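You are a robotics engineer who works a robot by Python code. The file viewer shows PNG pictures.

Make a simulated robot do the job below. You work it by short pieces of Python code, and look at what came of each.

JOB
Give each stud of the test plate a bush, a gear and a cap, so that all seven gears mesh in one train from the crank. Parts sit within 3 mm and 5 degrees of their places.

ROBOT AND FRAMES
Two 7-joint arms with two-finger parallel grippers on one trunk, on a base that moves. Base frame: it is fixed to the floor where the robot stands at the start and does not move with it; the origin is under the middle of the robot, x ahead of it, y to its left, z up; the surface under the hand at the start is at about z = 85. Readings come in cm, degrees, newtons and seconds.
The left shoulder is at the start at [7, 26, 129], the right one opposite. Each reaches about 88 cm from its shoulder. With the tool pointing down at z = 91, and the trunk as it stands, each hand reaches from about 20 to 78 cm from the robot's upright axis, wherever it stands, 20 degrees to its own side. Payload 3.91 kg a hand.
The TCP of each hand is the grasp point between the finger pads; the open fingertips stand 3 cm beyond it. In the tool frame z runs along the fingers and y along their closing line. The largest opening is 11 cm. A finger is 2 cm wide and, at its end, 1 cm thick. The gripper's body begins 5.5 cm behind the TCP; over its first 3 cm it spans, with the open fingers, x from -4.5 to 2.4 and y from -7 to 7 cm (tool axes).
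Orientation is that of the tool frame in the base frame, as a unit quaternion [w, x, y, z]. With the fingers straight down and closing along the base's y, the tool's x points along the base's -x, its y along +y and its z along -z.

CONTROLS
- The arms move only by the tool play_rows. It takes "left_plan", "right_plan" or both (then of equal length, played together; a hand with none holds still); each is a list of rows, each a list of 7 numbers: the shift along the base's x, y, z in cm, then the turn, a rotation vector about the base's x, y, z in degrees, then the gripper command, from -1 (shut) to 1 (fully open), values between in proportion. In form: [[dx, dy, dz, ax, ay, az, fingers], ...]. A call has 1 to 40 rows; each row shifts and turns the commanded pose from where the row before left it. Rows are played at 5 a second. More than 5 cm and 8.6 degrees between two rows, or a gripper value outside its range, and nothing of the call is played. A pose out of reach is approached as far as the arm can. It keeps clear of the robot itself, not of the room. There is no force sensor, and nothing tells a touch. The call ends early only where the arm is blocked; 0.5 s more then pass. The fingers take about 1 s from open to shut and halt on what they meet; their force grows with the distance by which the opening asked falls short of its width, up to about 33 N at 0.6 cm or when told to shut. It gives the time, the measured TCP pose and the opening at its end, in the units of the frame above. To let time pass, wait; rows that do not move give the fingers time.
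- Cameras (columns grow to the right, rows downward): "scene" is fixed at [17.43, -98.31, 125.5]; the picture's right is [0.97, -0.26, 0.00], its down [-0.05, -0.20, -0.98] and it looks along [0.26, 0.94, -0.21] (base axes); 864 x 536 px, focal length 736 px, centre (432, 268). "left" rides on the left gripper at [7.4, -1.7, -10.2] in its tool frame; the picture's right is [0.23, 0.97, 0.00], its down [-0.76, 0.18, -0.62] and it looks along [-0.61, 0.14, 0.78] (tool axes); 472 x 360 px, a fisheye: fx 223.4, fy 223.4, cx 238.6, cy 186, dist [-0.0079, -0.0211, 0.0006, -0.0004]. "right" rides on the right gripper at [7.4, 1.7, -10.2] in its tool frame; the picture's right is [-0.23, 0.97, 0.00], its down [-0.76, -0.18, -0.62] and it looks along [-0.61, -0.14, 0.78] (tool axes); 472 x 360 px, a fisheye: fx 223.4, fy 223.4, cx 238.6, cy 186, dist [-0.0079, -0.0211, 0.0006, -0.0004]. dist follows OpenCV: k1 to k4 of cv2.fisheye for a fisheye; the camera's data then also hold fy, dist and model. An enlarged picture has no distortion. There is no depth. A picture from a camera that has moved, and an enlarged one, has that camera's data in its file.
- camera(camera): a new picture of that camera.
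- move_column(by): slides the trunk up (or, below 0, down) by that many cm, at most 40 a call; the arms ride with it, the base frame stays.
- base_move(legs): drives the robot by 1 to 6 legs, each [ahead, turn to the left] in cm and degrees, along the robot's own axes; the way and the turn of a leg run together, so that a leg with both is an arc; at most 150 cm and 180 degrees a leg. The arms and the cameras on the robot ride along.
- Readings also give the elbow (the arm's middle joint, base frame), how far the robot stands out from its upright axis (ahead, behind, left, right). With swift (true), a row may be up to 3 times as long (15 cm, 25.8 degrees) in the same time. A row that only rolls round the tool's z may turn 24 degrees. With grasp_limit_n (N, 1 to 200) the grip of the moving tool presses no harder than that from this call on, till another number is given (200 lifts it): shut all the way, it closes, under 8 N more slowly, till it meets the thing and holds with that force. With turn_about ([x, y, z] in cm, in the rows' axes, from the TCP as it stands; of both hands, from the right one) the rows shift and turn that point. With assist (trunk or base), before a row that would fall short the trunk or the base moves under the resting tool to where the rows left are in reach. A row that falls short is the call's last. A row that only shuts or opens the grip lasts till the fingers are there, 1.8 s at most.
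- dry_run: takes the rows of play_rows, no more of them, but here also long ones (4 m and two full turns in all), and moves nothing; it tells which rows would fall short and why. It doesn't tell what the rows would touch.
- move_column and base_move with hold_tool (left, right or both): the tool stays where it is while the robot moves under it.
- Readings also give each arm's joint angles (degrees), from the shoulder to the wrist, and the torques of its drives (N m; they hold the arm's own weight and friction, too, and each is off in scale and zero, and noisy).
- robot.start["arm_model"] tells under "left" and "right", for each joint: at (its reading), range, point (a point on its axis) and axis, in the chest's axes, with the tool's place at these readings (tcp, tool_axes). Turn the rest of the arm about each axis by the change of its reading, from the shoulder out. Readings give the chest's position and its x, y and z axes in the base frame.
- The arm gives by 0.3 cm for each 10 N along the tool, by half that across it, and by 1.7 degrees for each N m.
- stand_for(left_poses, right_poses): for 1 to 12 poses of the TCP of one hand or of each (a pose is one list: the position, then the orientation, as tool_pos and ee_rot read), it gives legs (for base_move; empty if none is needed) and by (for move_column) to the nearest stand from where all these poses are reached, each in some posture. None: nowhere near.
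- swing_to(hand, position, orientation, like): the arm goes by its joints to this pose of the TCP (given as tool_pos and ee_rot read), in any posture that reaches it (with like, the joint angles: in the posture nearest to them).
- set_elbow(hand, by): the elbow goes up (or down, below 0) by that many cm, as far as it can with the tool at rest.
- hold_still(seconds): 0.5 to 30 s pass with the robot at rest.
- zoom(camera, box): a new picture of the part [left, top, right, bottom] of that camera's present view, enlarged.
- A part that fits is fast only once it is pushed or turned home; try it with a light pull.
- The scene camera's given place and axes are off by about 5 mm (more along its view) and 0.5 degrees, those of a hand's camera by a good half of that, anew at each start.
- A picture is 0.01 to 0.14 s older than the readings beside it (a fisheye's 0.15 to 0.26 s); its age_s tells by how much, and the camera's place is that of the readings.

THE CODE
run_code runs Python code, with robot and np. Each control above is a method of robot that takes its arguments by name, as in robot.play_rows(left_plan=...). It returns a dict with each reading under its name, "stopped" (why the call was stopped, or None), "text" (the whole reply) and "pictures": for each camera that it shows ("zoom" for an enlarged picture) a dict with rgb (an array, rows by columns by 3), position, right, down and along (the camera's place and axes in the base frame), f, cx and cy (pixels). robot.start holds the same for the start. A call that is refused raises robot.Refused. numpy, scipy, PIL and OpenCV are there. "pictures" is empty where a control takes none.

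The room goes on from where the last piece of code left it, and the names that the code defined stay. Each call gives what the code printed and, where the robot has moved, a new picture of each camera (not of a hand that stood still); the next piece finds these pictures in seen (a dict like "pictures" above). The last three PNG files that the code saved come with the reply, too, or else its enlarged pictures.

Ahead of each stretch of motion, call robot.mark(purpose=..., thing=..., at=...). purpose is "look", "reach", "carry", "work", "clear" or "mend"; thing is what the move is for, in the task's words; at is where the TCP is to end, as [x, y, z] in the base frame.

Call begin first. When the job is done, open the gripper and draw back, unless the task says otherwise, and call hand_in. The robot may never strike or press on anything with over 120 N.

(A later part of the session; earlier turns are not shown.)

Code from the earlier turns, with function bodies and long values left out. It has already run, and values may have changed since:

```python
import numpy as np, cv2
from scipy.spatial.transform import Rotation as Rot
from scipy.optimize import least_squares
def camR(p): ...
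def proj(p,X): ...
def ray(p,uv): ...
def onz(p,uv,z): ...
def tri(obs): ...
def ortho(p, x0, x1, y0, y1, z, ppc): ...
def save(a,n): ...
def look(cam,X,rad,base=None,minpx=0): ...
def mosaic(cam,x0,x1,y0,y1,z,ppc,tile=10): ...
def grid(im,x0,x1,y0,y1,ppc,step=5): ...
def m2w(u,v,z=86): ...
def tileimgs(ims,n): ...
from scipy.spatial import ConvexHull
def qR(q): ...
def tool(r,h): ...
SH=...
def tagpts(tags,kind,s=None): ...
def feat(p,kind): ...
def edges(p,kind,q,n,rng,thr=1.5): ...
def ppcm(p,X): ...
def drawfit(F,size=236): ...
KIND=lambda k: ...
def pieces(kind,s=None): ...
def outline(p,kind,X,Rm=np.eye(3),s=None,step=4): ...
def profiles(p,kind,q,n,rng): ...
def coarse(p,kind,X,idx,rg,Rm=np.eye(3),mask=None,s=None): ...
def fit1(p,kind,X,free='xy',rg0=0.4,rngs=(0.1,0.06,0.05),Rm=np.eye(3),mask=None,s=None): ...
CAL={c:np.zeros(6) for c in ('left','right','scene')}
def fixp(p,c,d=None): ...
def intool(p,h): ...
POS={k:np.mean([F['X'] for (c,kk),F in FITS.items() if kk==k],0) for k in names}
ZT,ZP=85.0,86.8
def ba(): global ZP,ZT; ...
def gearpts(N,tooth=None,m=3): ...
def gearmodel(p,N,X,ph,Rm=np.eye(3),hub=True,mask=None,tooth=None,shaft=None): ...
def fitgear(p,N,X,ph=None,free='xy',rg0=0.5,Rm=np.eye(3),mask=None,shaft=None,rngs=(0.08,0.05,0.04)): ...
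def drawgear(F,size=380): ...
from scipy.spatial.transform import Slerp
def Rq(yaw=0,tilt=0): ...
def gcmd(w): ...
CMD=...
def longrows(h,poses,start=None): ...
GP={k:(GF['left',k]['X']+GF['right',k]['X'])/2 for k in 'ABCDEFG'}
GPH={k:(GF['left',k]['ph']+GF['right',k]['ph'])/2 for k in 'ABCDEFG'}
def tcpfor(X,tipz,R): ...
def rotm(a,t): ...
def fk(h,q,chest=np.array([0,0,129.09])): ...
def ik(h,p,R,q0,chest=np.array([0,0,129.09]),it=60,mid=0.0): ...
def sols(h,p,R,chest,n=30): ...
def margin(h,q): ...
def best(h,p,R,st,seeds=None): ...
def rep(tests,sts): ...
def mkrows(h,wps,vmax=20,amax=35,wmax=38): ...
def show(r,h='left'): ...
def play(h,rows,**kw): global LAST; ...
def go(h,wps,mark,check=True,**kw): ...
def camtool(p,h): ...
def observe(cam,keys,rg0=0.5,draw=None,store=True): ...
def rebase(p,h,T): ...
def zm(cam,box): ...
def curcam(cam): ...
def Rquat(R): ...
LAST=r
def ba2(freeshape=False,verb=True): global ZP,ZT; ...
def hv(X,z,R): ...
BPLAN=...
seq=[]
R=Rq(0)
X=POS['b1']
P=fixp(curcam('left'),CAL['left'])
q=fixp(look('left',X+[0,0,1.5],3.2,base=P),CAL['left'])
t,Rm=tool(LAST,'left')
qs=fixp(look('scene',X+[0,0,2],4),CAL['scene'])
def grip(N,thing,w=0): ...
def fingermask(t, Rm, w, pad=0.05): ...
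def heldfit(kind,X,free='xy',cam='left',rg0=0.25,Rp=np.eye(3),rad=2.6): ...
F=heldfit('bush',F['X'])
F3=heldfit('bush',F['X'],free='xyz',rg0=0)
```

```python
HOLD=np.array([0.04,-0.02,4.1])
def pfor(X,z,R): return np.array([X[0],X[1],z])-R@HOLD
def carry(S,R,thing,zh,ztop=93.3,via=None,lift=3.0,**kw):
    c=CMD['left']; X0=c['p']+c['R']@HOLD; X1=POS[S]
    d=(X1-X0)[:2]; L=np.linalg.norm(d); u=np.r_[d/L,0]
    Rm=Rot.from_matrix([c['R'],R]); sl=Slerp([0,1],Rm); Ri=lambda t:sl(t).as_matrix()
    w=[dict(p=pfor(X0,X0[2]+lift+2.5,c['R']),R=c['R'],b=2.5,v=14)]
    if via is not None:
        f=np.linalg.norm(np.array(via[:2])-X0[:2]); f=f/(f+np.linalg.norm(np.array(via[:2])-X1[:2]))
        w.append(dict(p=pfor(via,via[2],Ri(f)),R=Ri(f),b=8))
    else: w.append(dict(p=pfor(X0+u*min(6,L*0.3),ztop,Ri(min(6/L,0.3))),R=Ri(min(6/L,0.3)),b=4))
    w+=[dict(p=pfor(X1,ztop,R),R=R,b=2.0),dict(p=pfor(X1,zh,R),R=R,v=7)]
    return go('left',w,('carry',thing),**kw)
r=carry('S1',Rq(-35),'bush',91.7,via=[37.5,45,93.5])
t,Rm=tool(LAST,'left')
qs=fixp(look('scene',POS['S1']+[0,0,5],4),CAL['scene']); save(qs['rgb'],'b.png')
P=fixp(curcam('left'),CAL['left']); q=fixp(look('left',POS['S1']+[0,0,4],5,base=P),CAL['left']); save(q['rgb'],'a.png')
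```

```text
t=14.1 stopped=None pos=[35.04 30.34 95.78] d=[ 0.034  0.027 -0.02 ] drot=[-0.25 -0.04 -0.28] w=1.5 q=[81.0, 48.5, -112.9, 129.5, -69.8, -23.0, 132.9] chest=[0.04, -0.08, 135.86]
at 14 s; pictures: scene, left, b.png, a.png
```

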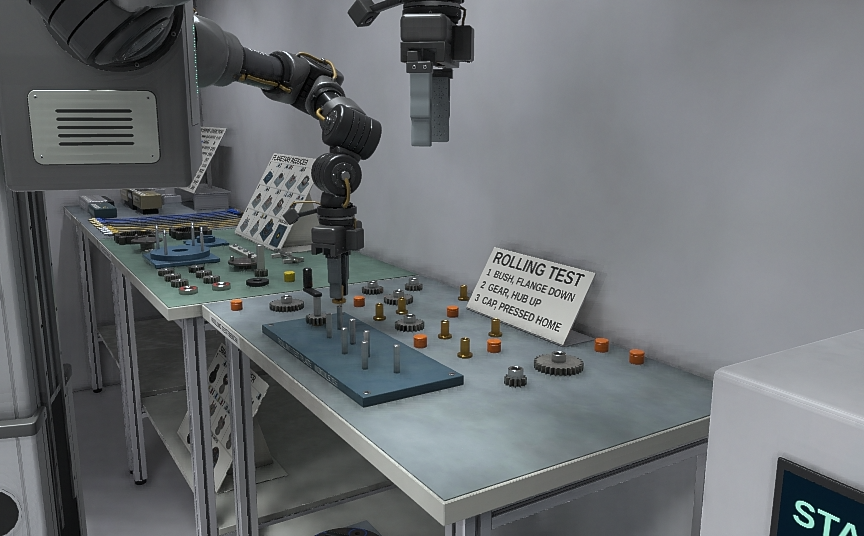

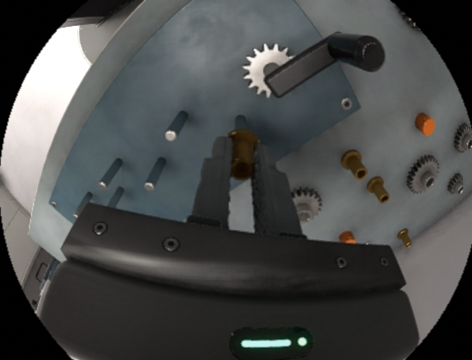

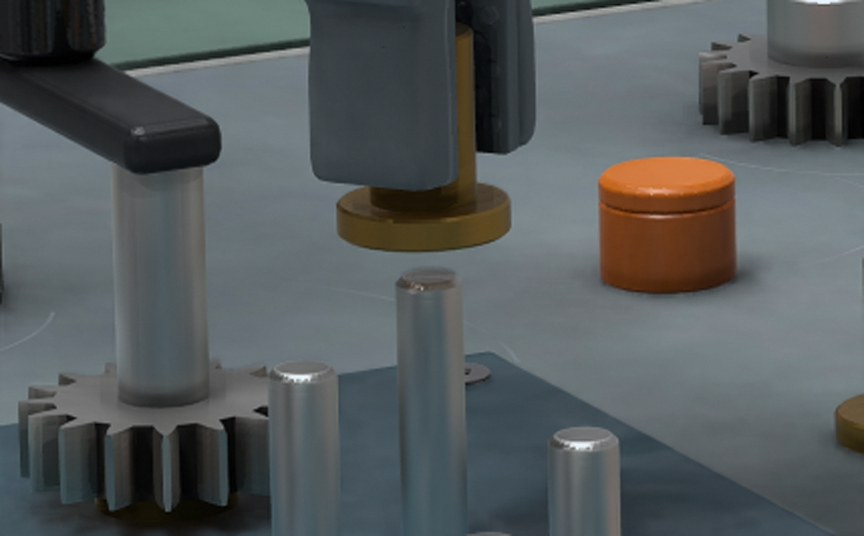

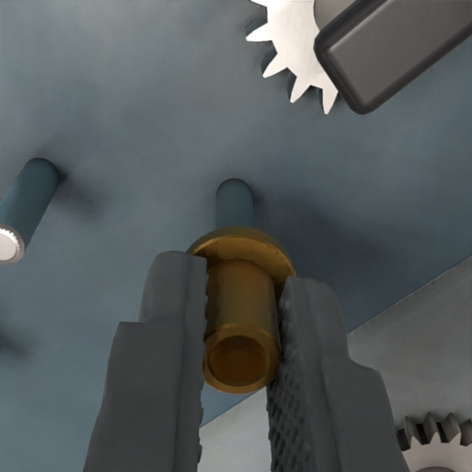

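```python
def hullmask(p,W,uv,m=3):
    c=(W-p['position'])@camR(p)[2]
    if (c<0.5).any(): 
        W=W[c>=0.5]
        if len(W)<4: return np.ones(len(uv),bool)
    u=proj(p,W); u=u[ConvexHull(u).vertices].astype(np.float32)
    return np.array([cv2.pointPolygonTest(u,(float(a),float(b)),True)<-m for a,b in uv])
def cyl(X,r,z0,z1,Rm=np.eye(3)):
    th=np.arange(24)*np.pi/12
    return X+np.array([[r*np.cos(a),r*np.sin(a),z] for z in (z0,z1) for a in th])@Rm.T
def box(t,Rm,xs,ys,zs): return t+np.array([[x,y,z] for x in xs for y in ys for z in zs])@Rm.T
def fingers(t,Rm,w):
    o=[]
    for s in (-1,1):
        o.append(box(t,Rm,(-1.08,1.08),(s*(w/2-0.05),s*(w/2+1.15)),(0.3,3.05)))
        o.append(box(t,Rm,(-1.12,1.12),(s*(w/2-0.05),s*(w/2+2.0)),(-5.5,0.4)))
    o.append(box(t,Rm,(-4.5,2.4),(-7,7),(-8.5,-5.4)))
    return o
def solids(kind,X,Rm=np.eye(3),N=None):
    if kind=='stud': return [cyl(X,0.5,0,4.4)]
    if kind=='bush': return [cyl(X,0.8,0,3.1,Rm),cyl(X,1.3,0,0.5,Rm)]
    if kind=='cap': return [cyl(X,1.2,0,1.9,Rm)]
    if kind=='gear': return [cyl(X,0.125*N+0.25,0,1.2,Rm),cyl(X,1.2,0,2.4,Rm)]
KA=np.array([-0.287,0.958,0])
def crank():
    K=GP['K']; B=np.array([[KA[1],-KA[0],0],KA,[0,0,1]]).T
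    return [cyl(K,0.75,1.2,5),box(K*[1,1,0],B,(-0.95,0.95),(-1.0,5.2),(91.7,92.7)),cyl(K*[1,1,0]+4.1*KA,0.9,92.5,96.6)]
WORLD={f'S{i}':dict(kind='stud',X=POS[f'S{i}']) for i in range(1,8)}   # things on the plate
def modelpts(p,it):
    if it['kind']=='gear':
        L,uv,n,ok=gearmodel(p,it['N'],it['X'],0.0,it['R'],shaft=it.get('shaft')); return L[ok],uv[ok],n[ok]
    o=outline(p,it['kind'],it['X'],it.get('R',np.eye(3))); return tagpts(o,it['kind']),o[:,6:8],o[:,8:10]
def occl(p,name,it,L,uv,items,hand):
    W=it['X']+L@it.get('R',np.eye(3)).T; ok=np.ones(len(uv),bool); H,Wd=p['rgb'].shape[:2]
    ok&=(uv[:,0]>5)&(uv[:,0]<Wd-5)&(uv[:,1]>5)&(uv[:,1]<H-5)
    for B in hand: 
        if ok.any(): ok[ok]&=hullmask(p,B,uv[ok])
    cen=it['X']; dist=np.linalg.norm(W-p['position'],axis=1); rays=(W-p['position'])/dist[:,None]
    others=[(o['X'],B) for k,o in items.items() if k!=name for B in solids(o['kind'],o['X'],o.get('R',np.eye(3)),o.get('N'))]+([(None,B) for B in crank()] if name!='K' else [(None,B) for B in crank()[1:]])
    for X,B in others:
        if not ok.any(): break
        c=B.mean(0); rad=np.linalg.norm(B-c,axis=1).max()
        near=ok&(np.linalg.norm(np.cross(c-p['position'],rays),axis=1)<rad+0.2)
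        if not near.any(): continue
        eq=ConvexHull(B).equations; a=(p['position']@eq[:,:3].T+eq[:,3]-0.06); b=rays[near]@eq[:,:3].T
        with np.errstate(divide='ignore',invalid='ignore'): tt=-a/b
        tin=np.where(b<0,tt,-1e9).max(1); tout=np.where(b>0,tt,1e9).min(1)
        ok[near]&=~((tin<tout)&(tin<dist[near]+0.02))
    return ok
def align(held,S,marks,scene=True,rg0=0.25,draw='a.png',tiltprior=1.5,zprior=0.06):
    t,Rm=tool(LAST,'left'); w=LAST['left_gripper_width']; hand=fingers(t,Rm,w)
    items={k:dict(v) for k,v in WORLD.items()}
    if held: items['H']=dict(held); H0=dict(held)
    Pc=fixp(curcam('left'),CAL['left']); views=[]
    def cen(it): return it['X']+[0,0,{'stud':2.2,'bush':1.55,'cap':0.95,'gear':1.2}[it['kind']]]
    def rad(it): return {'stud':2.7,'bush':2.5,'cap':2.0}.get(it['kind']) or 0.125*it['N']+0.8
    for k in (['H'] if held else [])+marks:
        uv=proj(Pc,cen(items[k]))
        if not(10<uv[0]<462 and 5<uv[1]<300): continue
        views.append(('left',k,look('left',cen(items[k]),rad(items[k]),base=Pc)))
    if scene and held:
        q=look('scene',(POS[S]+[0,0,3]+cen(held))/2,4); views+=[('scene','H',q),('scene',S,q)]
    spin=[k for k in marks if items[k]['kind']=='gear']; Rs0={k:items[k]['R'] for k in spin}
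    def state(v):
        it={k:dict(o) for k,o in items.items()}
        if held: it['H']['X']=H0['X']+v[8:11]; it['H']['R']=Rot.from_rotvec(np.radians(v[11:14])).as_matrix()@H0['R']
        for i,k in enumerate(spin): it[k]['R']=Rot.from_euler('z',v[14+3*i],degrees=True).as_matrix()@Rs0[k]; it[k]['X']=items[k]['X']+[v[15+3*i],v[16+3*i],0]
        return it
    def cam(v,c,q): return fixp(q,CAL['left'],v[:6]) if c=='left' else fixp(q,CAL['scene']+np.r_[v[6:8],0,0,0,0])
    pri=np.r_[[.06]*3,[.15]*3,.1,.1,.3,.3,zprior,tiltprior,tiltprior,20 if held and held['kind']=='gear' else 0.01,[20,0.03,0.03]*len(spin)]
    v=np.zeros(len(pri))
    for rg in (rg0,0.12,0.07,0.04,0.035):
        it=state(v); D=[]
        for c,k,q in views:
            p=cam(v,c,q); L,uv,n=modelpts(p,it[k]); ok=occl(p,k,it[k],L,uv,it,hand)
            if ok.sum()<6: continue
            L,uv,n=L[ok],uv[ok],n[ok]; sc=ppcm(p,it[k]['X']); feat(q,it[k]['kind']); p.update({a:q[a] for a in q if a[0]=='_'})
            e,ok,b=edges(p,it[k]['kind'],uv,n,max(2,(min(rg,0.12) if it[k]['kind'] in('stud','gear') else rg)*sc),thr=1.0)
            if ok.sum()>=6: D.append((c,k,q,L[ok],e[ok],n[ok],sc))
        def f(v):
            it=state(v); R_=[v/pri]
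            for c,k,q,L,e,n,sc in D:
                r=((proj(cam(v,c,q),it[k]['X']+L@it[k].get('R',np.eye(3)).T)-e)*n).sum(1)/sc/max(0.012,rg/4)
                R_.append(np.sign(r)*np.sqrt(np.log1p(r*r))*np.sqrt(min(1,(25 if k=='H' else 12)/len(r))))
            return np.concatenate(R_)
        r=least_squares(f,v,max_nfev=20); v=r.x
    it=state(v); ims=[]; sd=np.sqrt(np.diag(np.linalg.inv(r.jac.T@r.jac))); txt=[]
    for c,k,q,L,e,n,sc in D:
        uv=proj(cam(v,c,q),it[k]['X']+L@it[k].get('R',np.eye(3)).T); res=((uv-e)*n).sum(1)/sc; txt.append(f'{c[0]}{k}:{len(L)}/{np.median(abs(res))*10:.2f}mm')
        lo=uv.min(0);hi=uv.max(0);cc=(lo+hi)/2;h=max((hi-lo).max()*0.6,sc*1.8); size=300; kk=size/(2*h)
        M=np.array([[kk,0,-kk*(cc[0]-h)],[0,kk,-kk*(cc[1]-h)]]); im=cv2.warpAffine(q['rgb'],M,(size,size),flags=cv2.INTER_CUBIC)
        for u in uv@M[:,:2].T+M[:,2]: cv2.circle(im,(int(round(u[0]*8)),int(round(u[1]*8))),4,(0,255,0),-1,cv2.LINE_AA,3)
        cv2.putText(im,k,(3,14),0,0.5,(255,255,0),1); ims.append(im)
    if draw: save(tileimgs(ims,5),draw)
    print(' '.join(txt)); print('cam d',v[:6],'scene',v[6:8])
    out=dict(it=it,v=v,D=D)
    if held:
        H=it['H']; out['err']=H['X'][:2]-POS[S][:2]; out['z']=H['X'][2]; out['tilt']=np.degrees(H['R'][:2,2])
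        print('held err',out['err'],'z',round(out['z'],3),'axis lean (x,y deg)',out['tilt'],'sd',sd[8:14])
    for k in spin+(['H'] if held and held['kind']=='gear' else []):
        ph=np.degrees(np.arctan2(it[k]['R'][1,0],it[k]['R'][0,0])); out['ph',k]=ph; print(' phase',k,round(ph,2),'xy off',(it[k]['X']-items[k]['X'])[:2])
    return out
def heldnow(kind,**kw):
    t,Rm=tool(LAST,'left'); return dict(kind=kind,X=t+Rm@HOLD,R=np.eye(3),**kw)
WORLD['K']=dict(kind='gear',N=16,X=GP['K']+[0.05,-0.15,-0.11],R=Rot.from_euler('z',GPH['K']).as_matrix(),shaft=(0.75,6))
GP['K']=WORLD['K']['X']
A=align(heldnow('bush'),'S1',['S1','S2','S3','S4','S5','K'],scene=False,draw=None)
A=align(heldnow('bush'),'S1',['S1','S2','S3','S4','S5','K'])
```

```text
lH:82/0.02mm lS1:62/0.05mm lS2:185/0.06mm lS3:212/0.07mm lS4:208/0.04mm lS5:78/0.02mm lK:59/0.09mm
cam d [-0.038  0.007  0.067  0.061  0.215  0.05 ] scene [-0.  0.]
held err [-0.059  0.04 ] z 91.697 axis lean (x,y deg) [ 1.42  -0.409] sd [0.019 0.011 0.055 0.482 0.597 0.01 ]
 phase K 16.6 xy off [ 0.002 -0.013]
lH:83/0.03mm lS1:63/0.03mm lS2:176/0.06mm lS3:211/0.06mm lS4:212/0.03mm lS5:87/0.03mm lK:59/0.16mm sH:74/0.08mm sS1:173/0.06mm
cam d [-0.06   0.039 -0.011 -0.059  0.099  0.016] scene [-0.008  0.002]
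held err [-0.06   0.043] z 91.677 axis lean (x,y deg) [ 0.633 -0.246] sd [0.006 0.008 0.013 0.279 0.241 0.01 ]
 phase K 16.59 xy off [ 0.004 -0.02 ]
at 14 s; pictures: a.png
```

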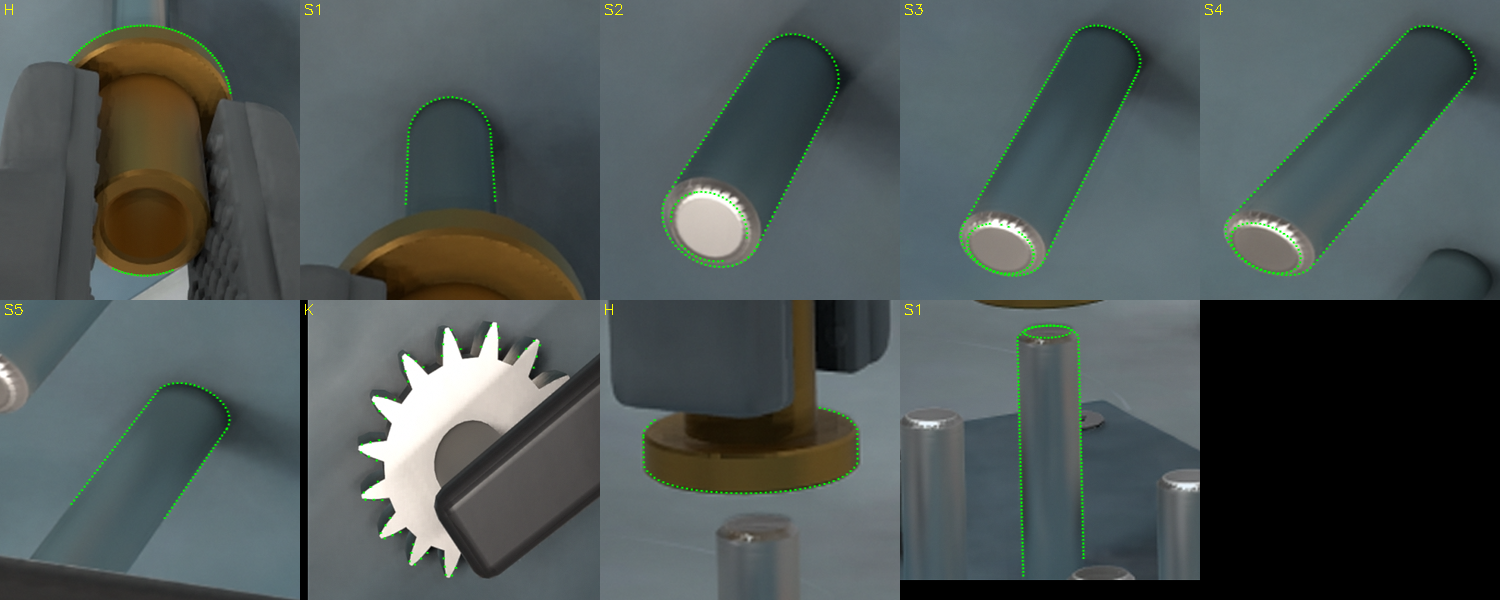

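```python
def lower(A,z,thing,mid=1.0,v=3.5,first=0.45,purpose='carry',dyaw=0,**kw):
    c=CMD['left']; e=A['err']+np.radians(A['tilt'])*mid; dz=z-A['z']
    Xc=A['it']['H']['X']; Q=Rot.from_euler('z',dyaw,degrees=True).as_matrix(); t,_=tool(LAST,'left')
    off=Q@(t-Xc)-(t-Xc)
    p1=c['p']+np.r_[-e,-first]+off; p2=c['p']+np.r_[-e,dz]+off
    return go('left',[dict(p=p1,R=Q@c['R'],v=1.8),dict(p=p2,v=v)],(purpose,thing),**kw)
r=lower(A,89.8,'bush',v=2.5)
qs=fixp(look('scene',POS['S1']+[0,0,4],4),CAL['scene']); save(qs['rgb'],'b.png')
A=align(heldnow('bush'),'S1',['S1','S2','S3','S4','K'])
```

```text
t=15.4 stopped=None pos=[35.11 30.27 93.95] d=[ 0.054 -0.004  0.027] drot=[-0.33  0.1  -0.02] w=1.5 q=[78.2, 48.1, -113.0, 126.7, -67.9, -24.8, 130.1] chest=[0.05, -0.08, 135.86]
lH:82/0.03mm lS1:36/0.05mm lS2:184/0.08mm lS3:220/0.10mm lS4:157/0.05mm lK:58/0.18mm sH:70/0.06mm sS1:100/0.05mm
cam d [-0.087  0.1    0.109  0.007 -0.096 -0.197] scene [-0.009 -0.056]
held err [0.011 0.023] z 89.973 axis lean (x,y deg) [ 0.952 -0.497] sd [0.005 0.009 0.018 0.286 0.27  0.01 ]
 phase K 16.63 xy off [-0.004 -0.023]
at 15 s; pictures: scene, left, b.png, a.png
```

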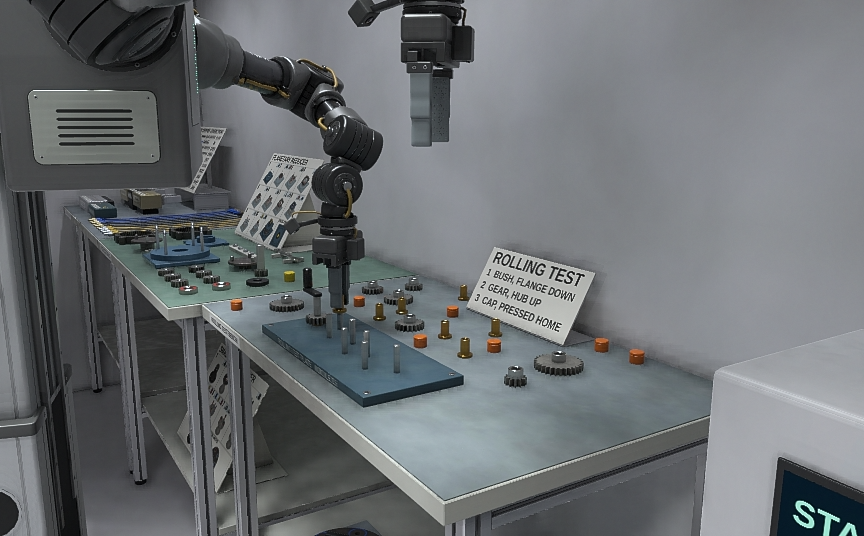

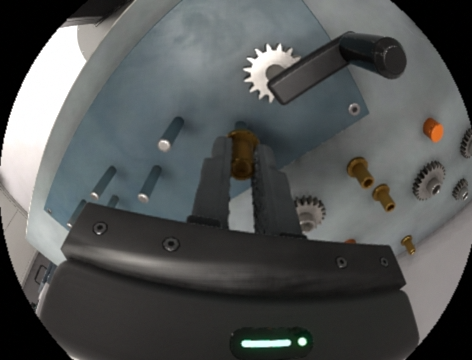

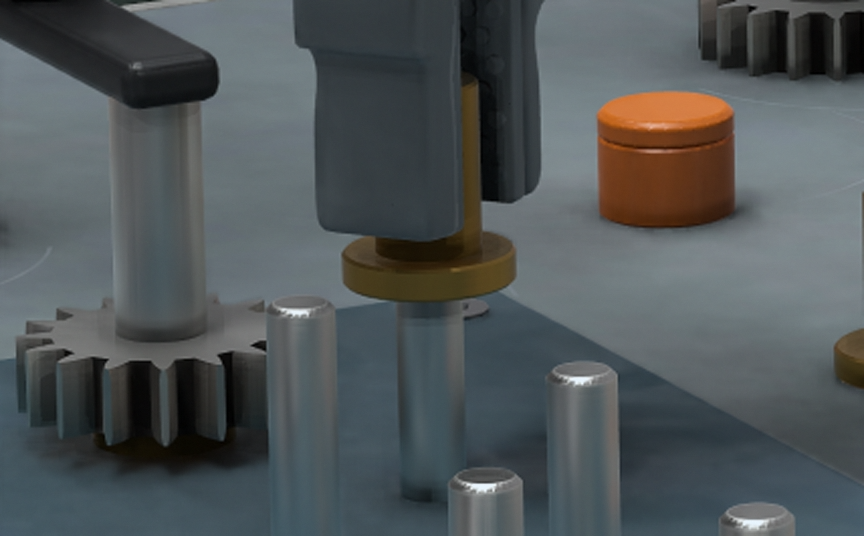

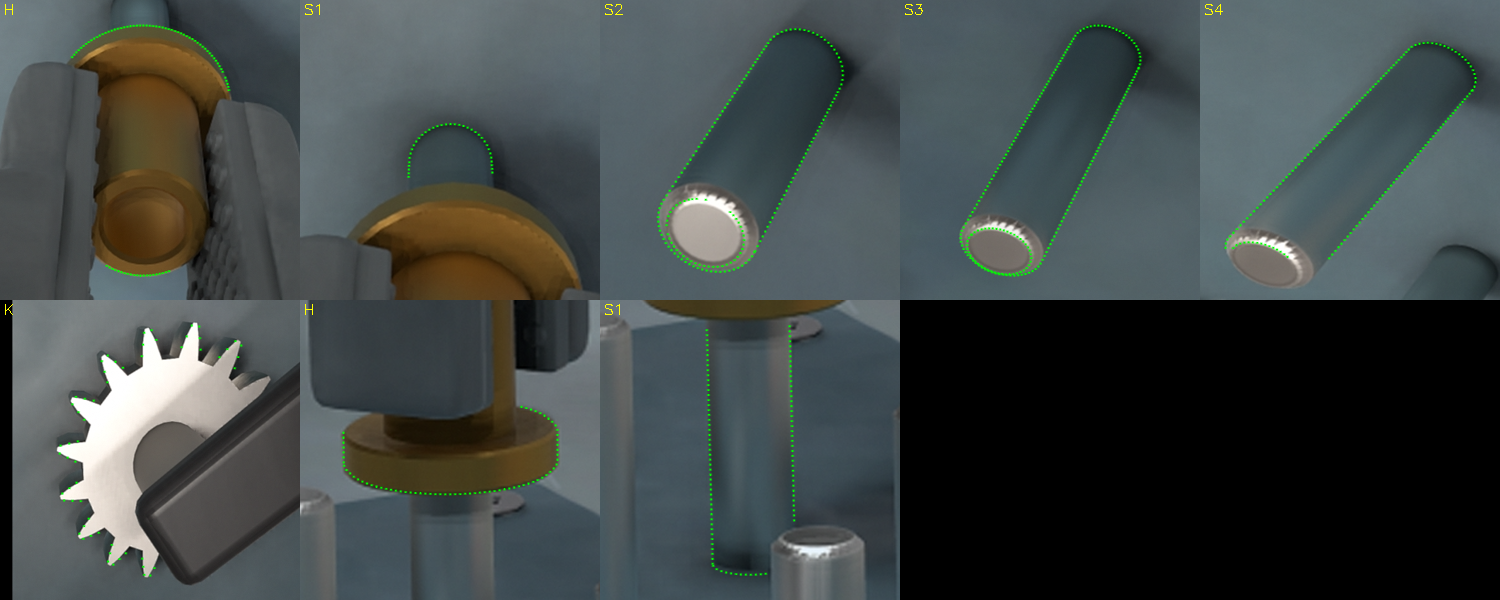

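```python
c=CMD['left']
r=go('left',[dict(p=c['p']+[-0.03,0,-3.33],v=4)],('carry','bush'))
qs=fixp(look('scene',POS['S1']+[0,0,2],4),CAL['scene']); 
F=fit1(qs,'bush',POS['S1'],free='xz',rg0=0.3,mask=lambda L,o:L[:,2]<0.3); print(F['X']-POS['S1'])
save(qs['rgb'],'b.png')
```

```text
t=16.7 stopped=None pos=[35.08 30.21 90.68] d=[ 0.054 -0.064  0.087] drot=[-0.22  0.07 -0.02] w=1.51 q=[73.5, 47.4, -113.2, 121.9, -64.3, -27.5, 125.2] chest=[0.03, -0.09, 135.87]
[0.029 0.    0.005]
at 17 s; pictures: scene, left, b.png
```

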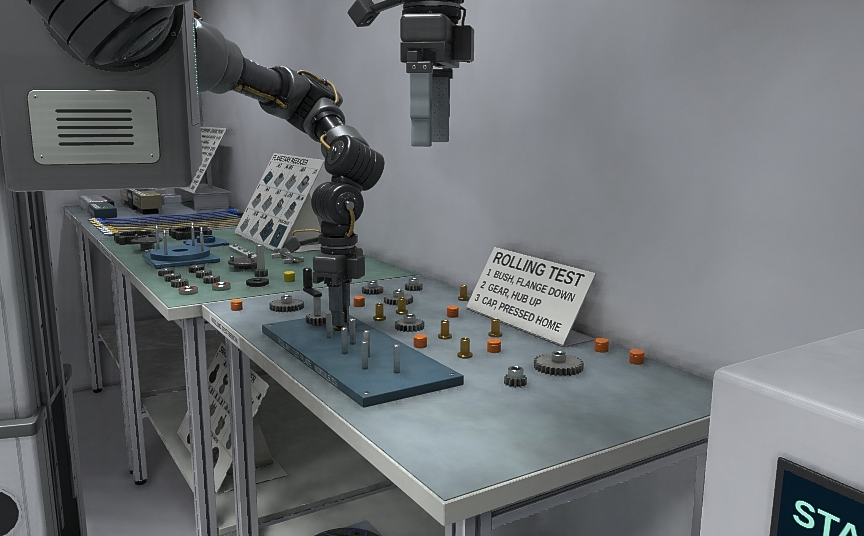

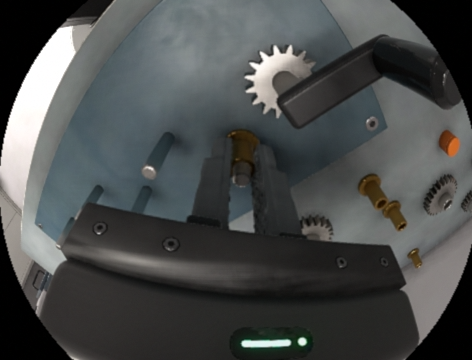

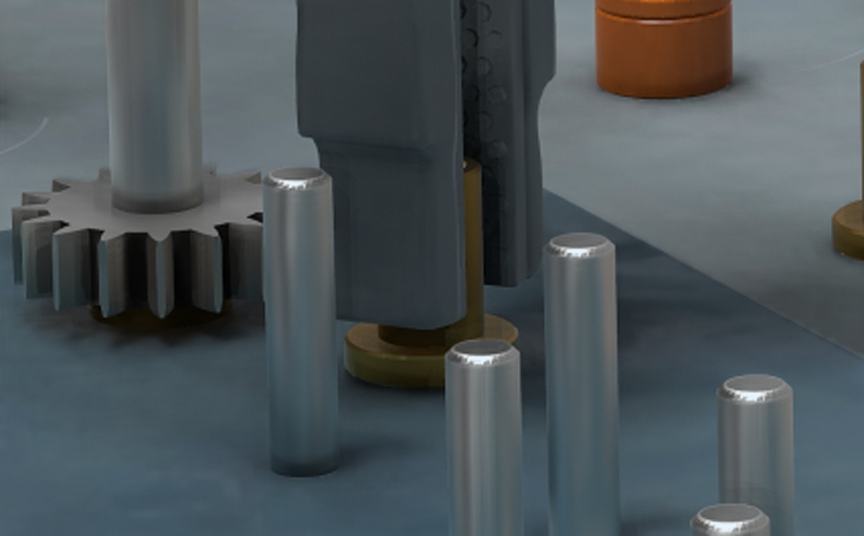

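```python
def release(w,thing):
    robot.mark(purpose='clear',thing=thing,at=[float(a) for a in CMD['left']['p']])
    return play('left',[[0,0,0,0,0,0,gcmd(w)]])
def tip(): c=CMD['left']; return c['p']+3*c['R'][:,2]
def reach(X,tipz,R,thing,w,top,via=None,zup=94.0,**kw):
    c=CMD['left']; T0=tip(); sl=Slerp([0,1],Rot.from_matrix([c['R'],R])); Ri=lambda t:sl(t).as_matrix()
    wp=[dict(p=tcpfor(T0,zup,c['R']),R=c['R'],b=2.0,v=14)]
    if via is not None:
        f=np.linalg.norm(np.array(via[:2])-T0[:2]); f=f/(f+np.linalg.norm(np.array(via[:2])-X[:2]))
        wp.append(dict(p=tcpfor(via,via[2],Ri(f)),R=Ri(f),b=8))
    wp+=[dict(p=tcpfor(X,top+4.0,R),R=R,w=w,b=2.7),dict(p=tcpfor(X,tipz,R),v=7)]
    return go('left',wp,('reach',thing),**kw)
def prefit(kind,X):
    F=heldfit(kind,X,rg0=0.35); t,Rm=tool(LAST,'left')
    print('before grip: in tool',F['tool'],'moved',(F['X']-X)[:2],'res',np.median(abs(F['res'])).round(2)); return F
release(3.4,'bush'); WORLD['B1']=dict(kind='bush',X=POS['S1'])
r=reach(POS['b2'],ZT+1.1,Rq(-20),'bush',3.4,ZT+3.1)
F=prefit('bush',POS['b2']); save(drawfit(F,400),'a.png')
```

```text
t=17.3 stopped=None pos=[35.17 30.25 90.5 ] d=[ 0.144 -0.024 -0.093] drot=[-0.22  0.07 -0.02] w=3.39 q=[73.4, 47.3, -113.2, 121.7, -64.2, -27.6, 125.1] chest=[0.07, -0.06, 135.85]
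t=20.1 stopped=None pos=[44.29 40.54 88.98] d=[ 0.002  0.107 -0.126] drot=[-0.06 -0.34 -0.15] w=3.39 q=[75.5, 53.5, -112.2, 97.6, -57.0, -12.8, 111.8] chest=[0.14, 0.06, 136.04]
before grip: in tool [ 0.087 -0.082  3.974] moved [-0.084  0.055] res 0.93
at 20 s; pictures: scene, left, a.png
```

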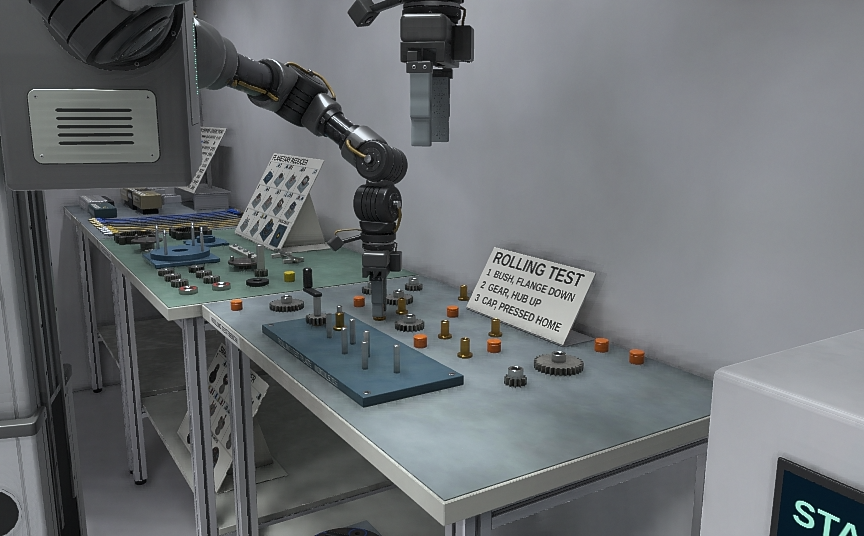

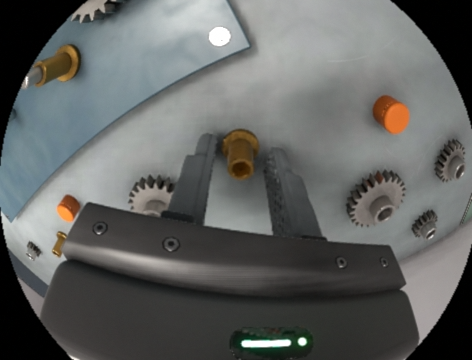

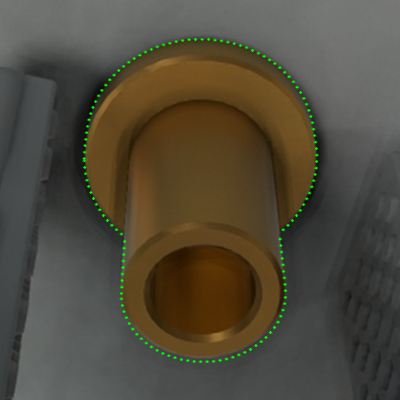

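```python
import inspect
def take(kind,X,N,thing):
    global HOLD
    r=grip(N,thing); F=heldfit(kind,X); HOLD=F['tool'].copy(); print('HOLD',HOLD,'res',np.median(abs(F['res'])).round(2)); return F
F=take('bush',F['X'],16,'bush')
assert 1.35<LAST['left_gripper_width']<1.7
r=carry('S2',Rq(-40),'bush',91.7)
A=align(heldnow('bush'),'S2',['S2','S3','S4','S5','S6','B1','K'])
```

```text
t=21.6 stopped=None pos=[44.37 40.46 89.1 ] d=[ 0.082  0.027 -0.006] drot=[-0.15 -0.21 -0.28] w=1.5 q=[75.5, 53.6, -112.1, 97.8, -57.1, -12.8, 111.9] chest=[0.15, 0.05, 136.04]
HOLD [ 0.062 -0.025  4.094] res 0.29
t=24.3 stopped=None pos=[32.5  25.65 95.74] d=[-0.03  -0.032 -0.054] drot=[0.08 0.22 0.12] w=1.5 q=[81.7, 38.3, -116.9, 134.3, -70.5, -26.6, 143.0] chest=[0.14, 0.02, 136.03]
lH:81/0.04mm lS2:59/0.04mm lS4:220/0.05mm lS5:75/0.03mm lS6:9/0.01mm lB1:168/0.08mm lK:72/0.15mm sH:78/0.06mm sS2:166/0.09mm
cam d [-0.006  0.092  0.056 -0.211 -0.049 -0.113] scene [-0.004  0.032]
held err [-0.022  0.002] z 91.638 axis lean (x,y deg) [ 0.979 -0.935] sd [0.006 0.008 0.011 0.261 0.247 0.01 ]
 phase K 16.6 xy off [-0.009 -0.033]
at 24 s; pictures: scene, left, a.png
```

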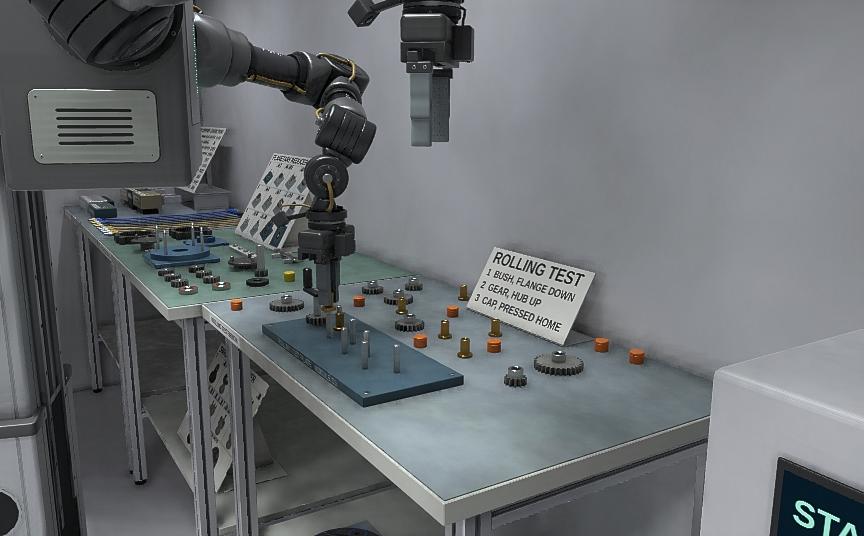

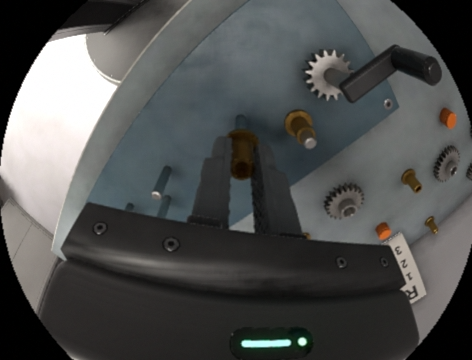

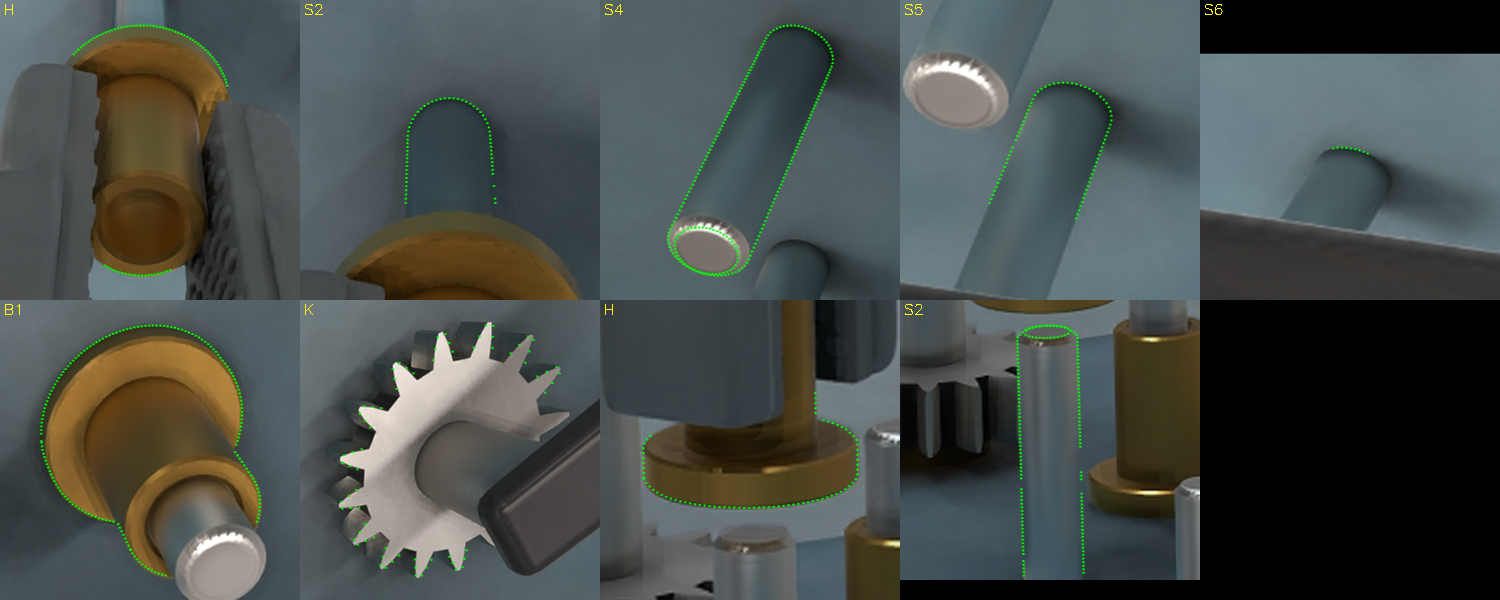

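```python
def seatcheck(S,kind='bush',z=None):
    X=POS[S].copy()
    if z is not None: X[2]=z
    qs=fixp(look('scene',POS[S]+[0,0,2.5],4),CAL['scene']); t,Rm=tool(LAST,'left')
    it=dict(kind=kind,X=X); hand=fingers(t,Rm,LAST['left_gripper_width']); own={k:v for k,v in WORLD.items() if k[1:]!=S[1:]}
    F=fit1(qs,kind,X,free='xz',rg0=0.3,mask=lambda L,o:occl(qs,'H',it,L,o[:,6:8],own,hand)); d=F['X']-X
    print('seat off (x,z)',d[[0,2]],'n',len(F['res'])); save(qs['rgb'],'b.png'); return d
r=lower(A,ZP-0.04,'bush',mid=0.5); d=seatcheck('S2')
```

```text
t=26.5 stopped=None pos=[32.66 25.61 90.73] d=[ 0.117 -0.078  0.028] drot=[0.08 0.22 0.12] w=1.51 q=[74.1, 38.5, -117.1, 126.5, -66.0, -31.3, 134.3] chest=[0.12, 0.04, 136.03]
seat off (x,z) [0.    0.008] n 78
at 26 s; pictures: scene, left, b.png
```

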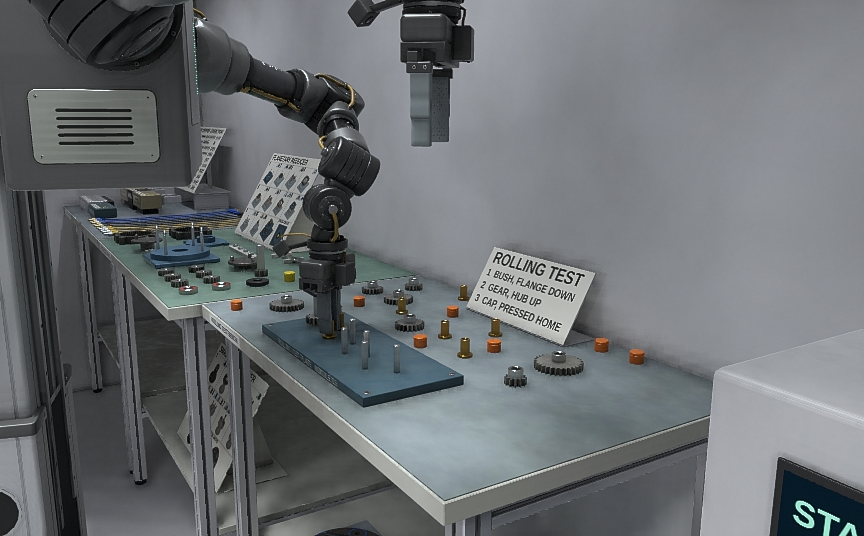

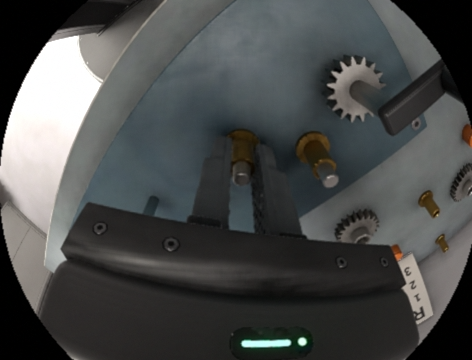

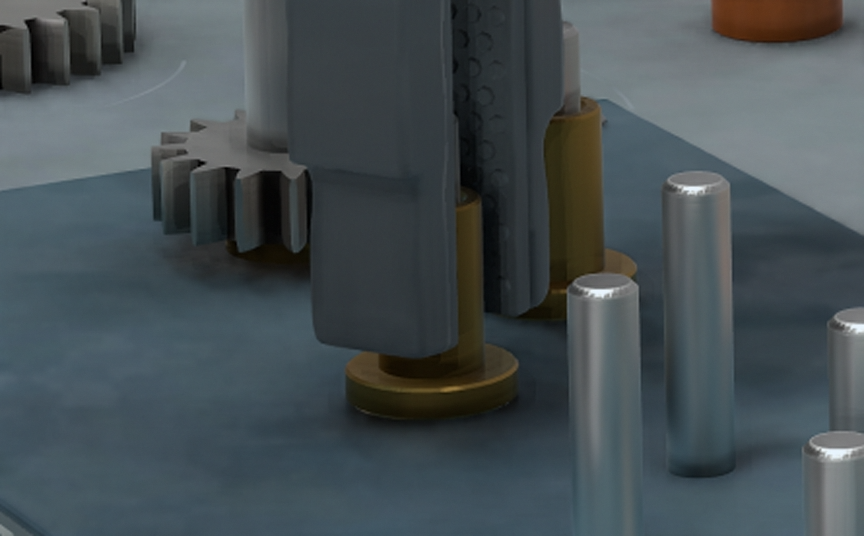

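```python
def marksfor(S,n=5):
    out=[]
    for i in range(1,8):
        out.append(next(k for k in (f'G{i}',f'B{i}',f'S{i}') if k in WORLD))
    out.append('K'); out.sort(key=lambda k:np.linalg.norm(WORLD[k]['X'][:2]-POS[S][:2])); return out[:n+1]
def bushtrip(prev,b,S,y1,y2,tl=0,via=None):
    global A
    release(3.4,'bush'); WORLD['B'+prev[1]]=dict(kind='bush',X=POS[prev])
    r=reach(POS[b],ZT+1.1+0.3*(tl>0),Rq(y1,tl),'bush',3.4,ZT+3.1)
    if r is None or r['stopped']: return
    F=prefit('bush',POS[b])
    if np.linalg.norm((F['X']-POS[b])[:2])>0.3: print('off'); return
    F=take('bush',F['X'],16,'bush')
    if not 1.35<LAST['left_gripper_width']<1.7: print('width'); return
    r=carry(S,Rq(y2,tl),'bush',91.7,via=via)
    if r is None or r['stopped']: return
    A=align(heldnow('bush'),S,marksfor(S))
bushtrip('S2','b3','S3',-20,-45)
```

```text
t=27.4 stopped=None pos=[32.7  25.6  90.69] d=[ 0.157 -0.088 -0.012] drot=[0.08 0.22 0.12] w=3.4 q=[74.1, 38.5, -117.1, 126.4, -66.0, -31.4, 134.3] chest=[0.15, 0.05, 136.03]
t=30.9 stopped=None pos=[49.71 43.85 89.2 ] d=[0.099 0.1   0.094] drot=[ 0.27  0.19 -0.39] w=3.4 q=[78.0, 49.5, -114.9, 82.8, -55.6, -3.7, 103.6] chest=[0.01, -0.01, 135.94]
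before grip: in tool [-0.143 -0.024  4.194] moved [0.211 0.047] res 0.99
t=32.3 stopped=None pos=[49.74 43.83 89.16] d=[0.129 0.08  0.054] drot=[0.13 0.09 0.19] w=1.48 q=[77.9, 49.4, -114.7, 82.6, -55.7, -3.7, 104.1] chest=[0.02, -0.0, 135.94]
HOLD [ 0.003 -0.01   4.154] res 0.19
t=35.4 stopped=None pos=[35.93 21.33 95.8 ] d=[ 0.094  0.132 -0.054] drot=[-0.23  0.34  0.08] w=1.47 q=[82.0, 31.0, -114.1, 127.2, -70.7, -22.0, 138.9] chest=[-0.03, -0.05, 136.07]
lH:78/0.06mm lS3:60/0.18mm lS4:192/0.06mm lB2:125/0.14mm lS5:220/0.05mm lB1:131/0.07mm lS6:134/0.05mm sH:76/0.10mm sS3:171/0.05mm
cam d [-0.032 -0.03   0.037 -0.048  0.142  0.017] scene [-0.005  0.01 ]
held err [-0.029  0.099] z 91.753 axis lean (x,y deg) [ 0.828 -0.391] sd [0.006 0.009 0.009 0.276 0.24  0.01 ]
at 35 s; pictures: scene, left, a.png
```

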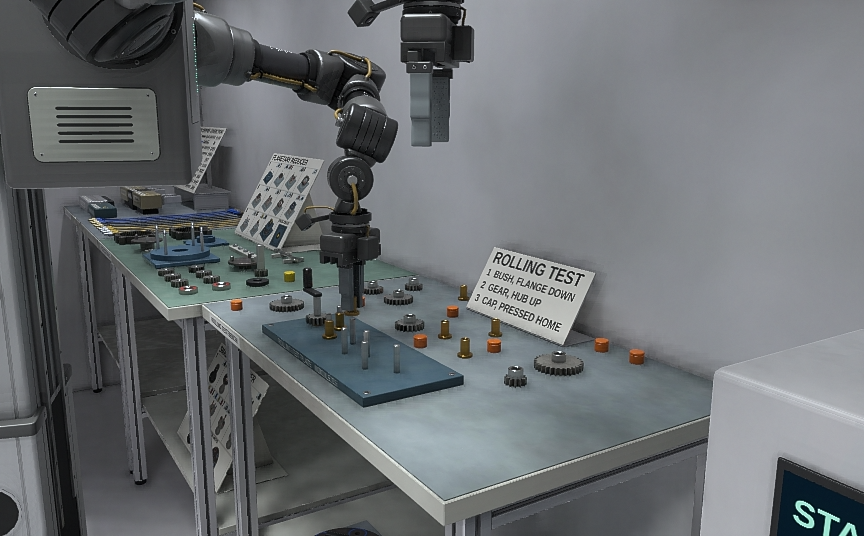

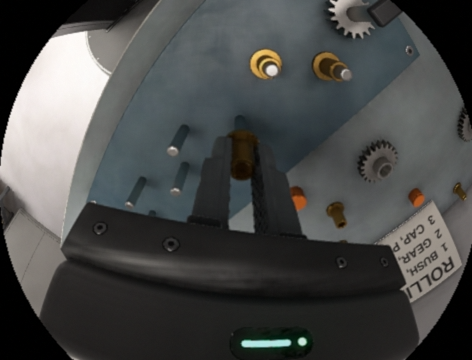

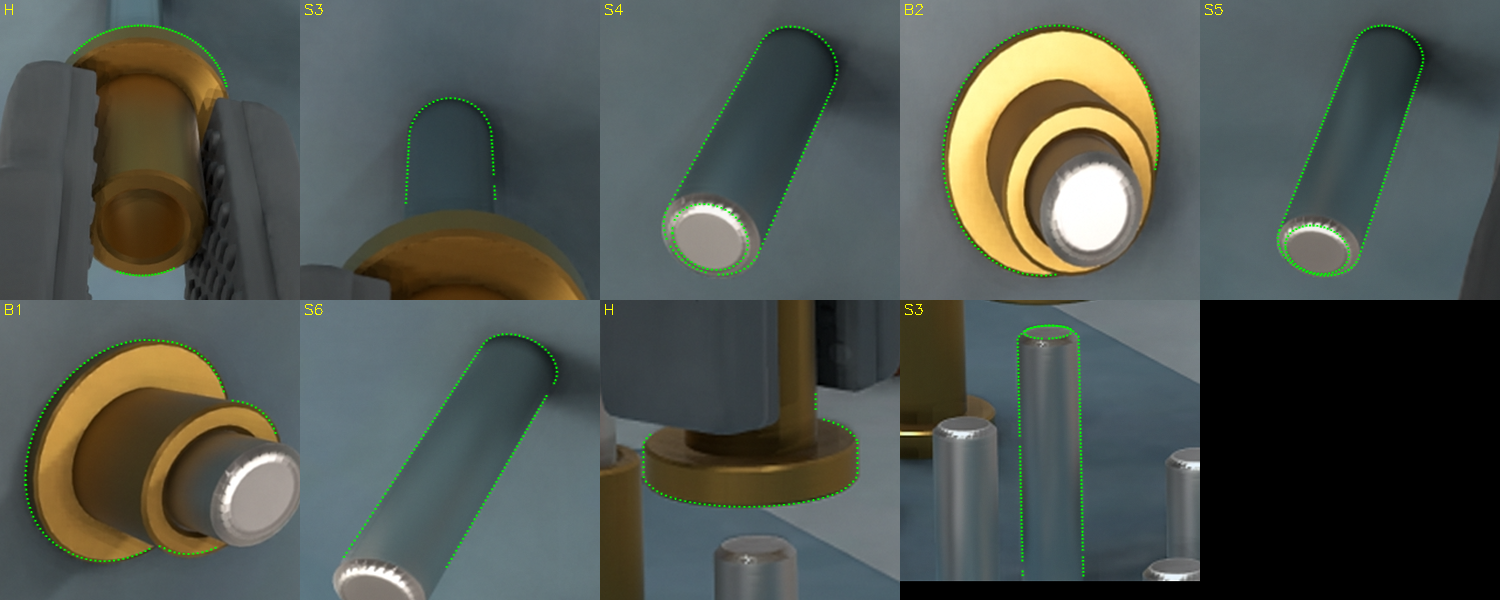

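```python
r=lower(A,ZP-0.04,'bush',mid=0.5); d=seatcheck('S3')
if abs(d[2])<0.08 and not r['stopped']: bushtrip('S3','b5','S4',-30,-50)
```

```text
t=37.5 stopped=None pos=[35.91 21.11 90.56] d=[ 0.052  0.008 -0.087] drot=[-0.21  0.09  0.08] w=1.47 q=[75.0, 30.6, -115.0, 119.6, -66.7, -26.8, 131.3] chest=[-0.05, -0.02, 136.08]
seat off (x,z) [-0.009  0.011] n 55
t=38.3 stopped=None pos=[35.93 21.07 90.55] d=[ 0.072 -0.032 -0.097] drot=[0.34 0.23 0.08] w=3.37 q=[75.1, 30.1, -115.2, 119.6, -67.2, -27.0, 132.1] chest=[-0.04, -0.02, 136.07]
t=41.5 stopped=None pos=[53.51 25.54 88.99] d=[ 0.022  0.042 -0.116] drot=[-0.27  0.31 -0.13] w=3.37 q=[77.3, 27.9, -112.1, 80.4, -60.5, -6.3, 112.8] chest=[0.04, 0.12, 136.29]
before grip: in tool [ 0.058 -0.028  3.985] moved [-0.065  0.028] res 0.97
t=42.9 stopped=None pos=[53.55 25.58 89.  ] d=[ 0.062  0.082 -0.106] drot=[ 0.28  0.16 -0.13] w=1.49 q=[77.3, 27.7, -112.2, 80.3, -60.9, -6.6, 113.1] chest=[0.03, 0.09, 136.29]
HOLD [ 0.024 -0.028  3.994] res 0.13
t=45.6 stopped=None pos=[33.84 16.47 95.66] d=[ 0.065  0.093 -0.034] drot=[ 0.1  -0.05  0.2 ] w=1.49 q=[83.5, 20.0, -117.4, 129.2, -70.1, -23.3, 146.7] chest=[0.14, 0.07, 135.94]
lH:77/0.03mm lS4:63/0.11mm lS5:61/0.16mm lB3:159/0.09mm lS6:98/0.07mm lB2:124/0.09mm sH:74/0.06mm sS4:168/0.05mm
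cam d [-0.035  0.029  0.037 -0.055  0.022 -0.199] scene [-0.003  0.008]
held err [0.044 0.077] z 91.596 axis lean (x,y deg) [ 0.588 -0.395] sd [0.006 0.009 0.009 0.25  0.212 0.01 ]
at 46 s; pictures: scene, left, b.png, a.png
```

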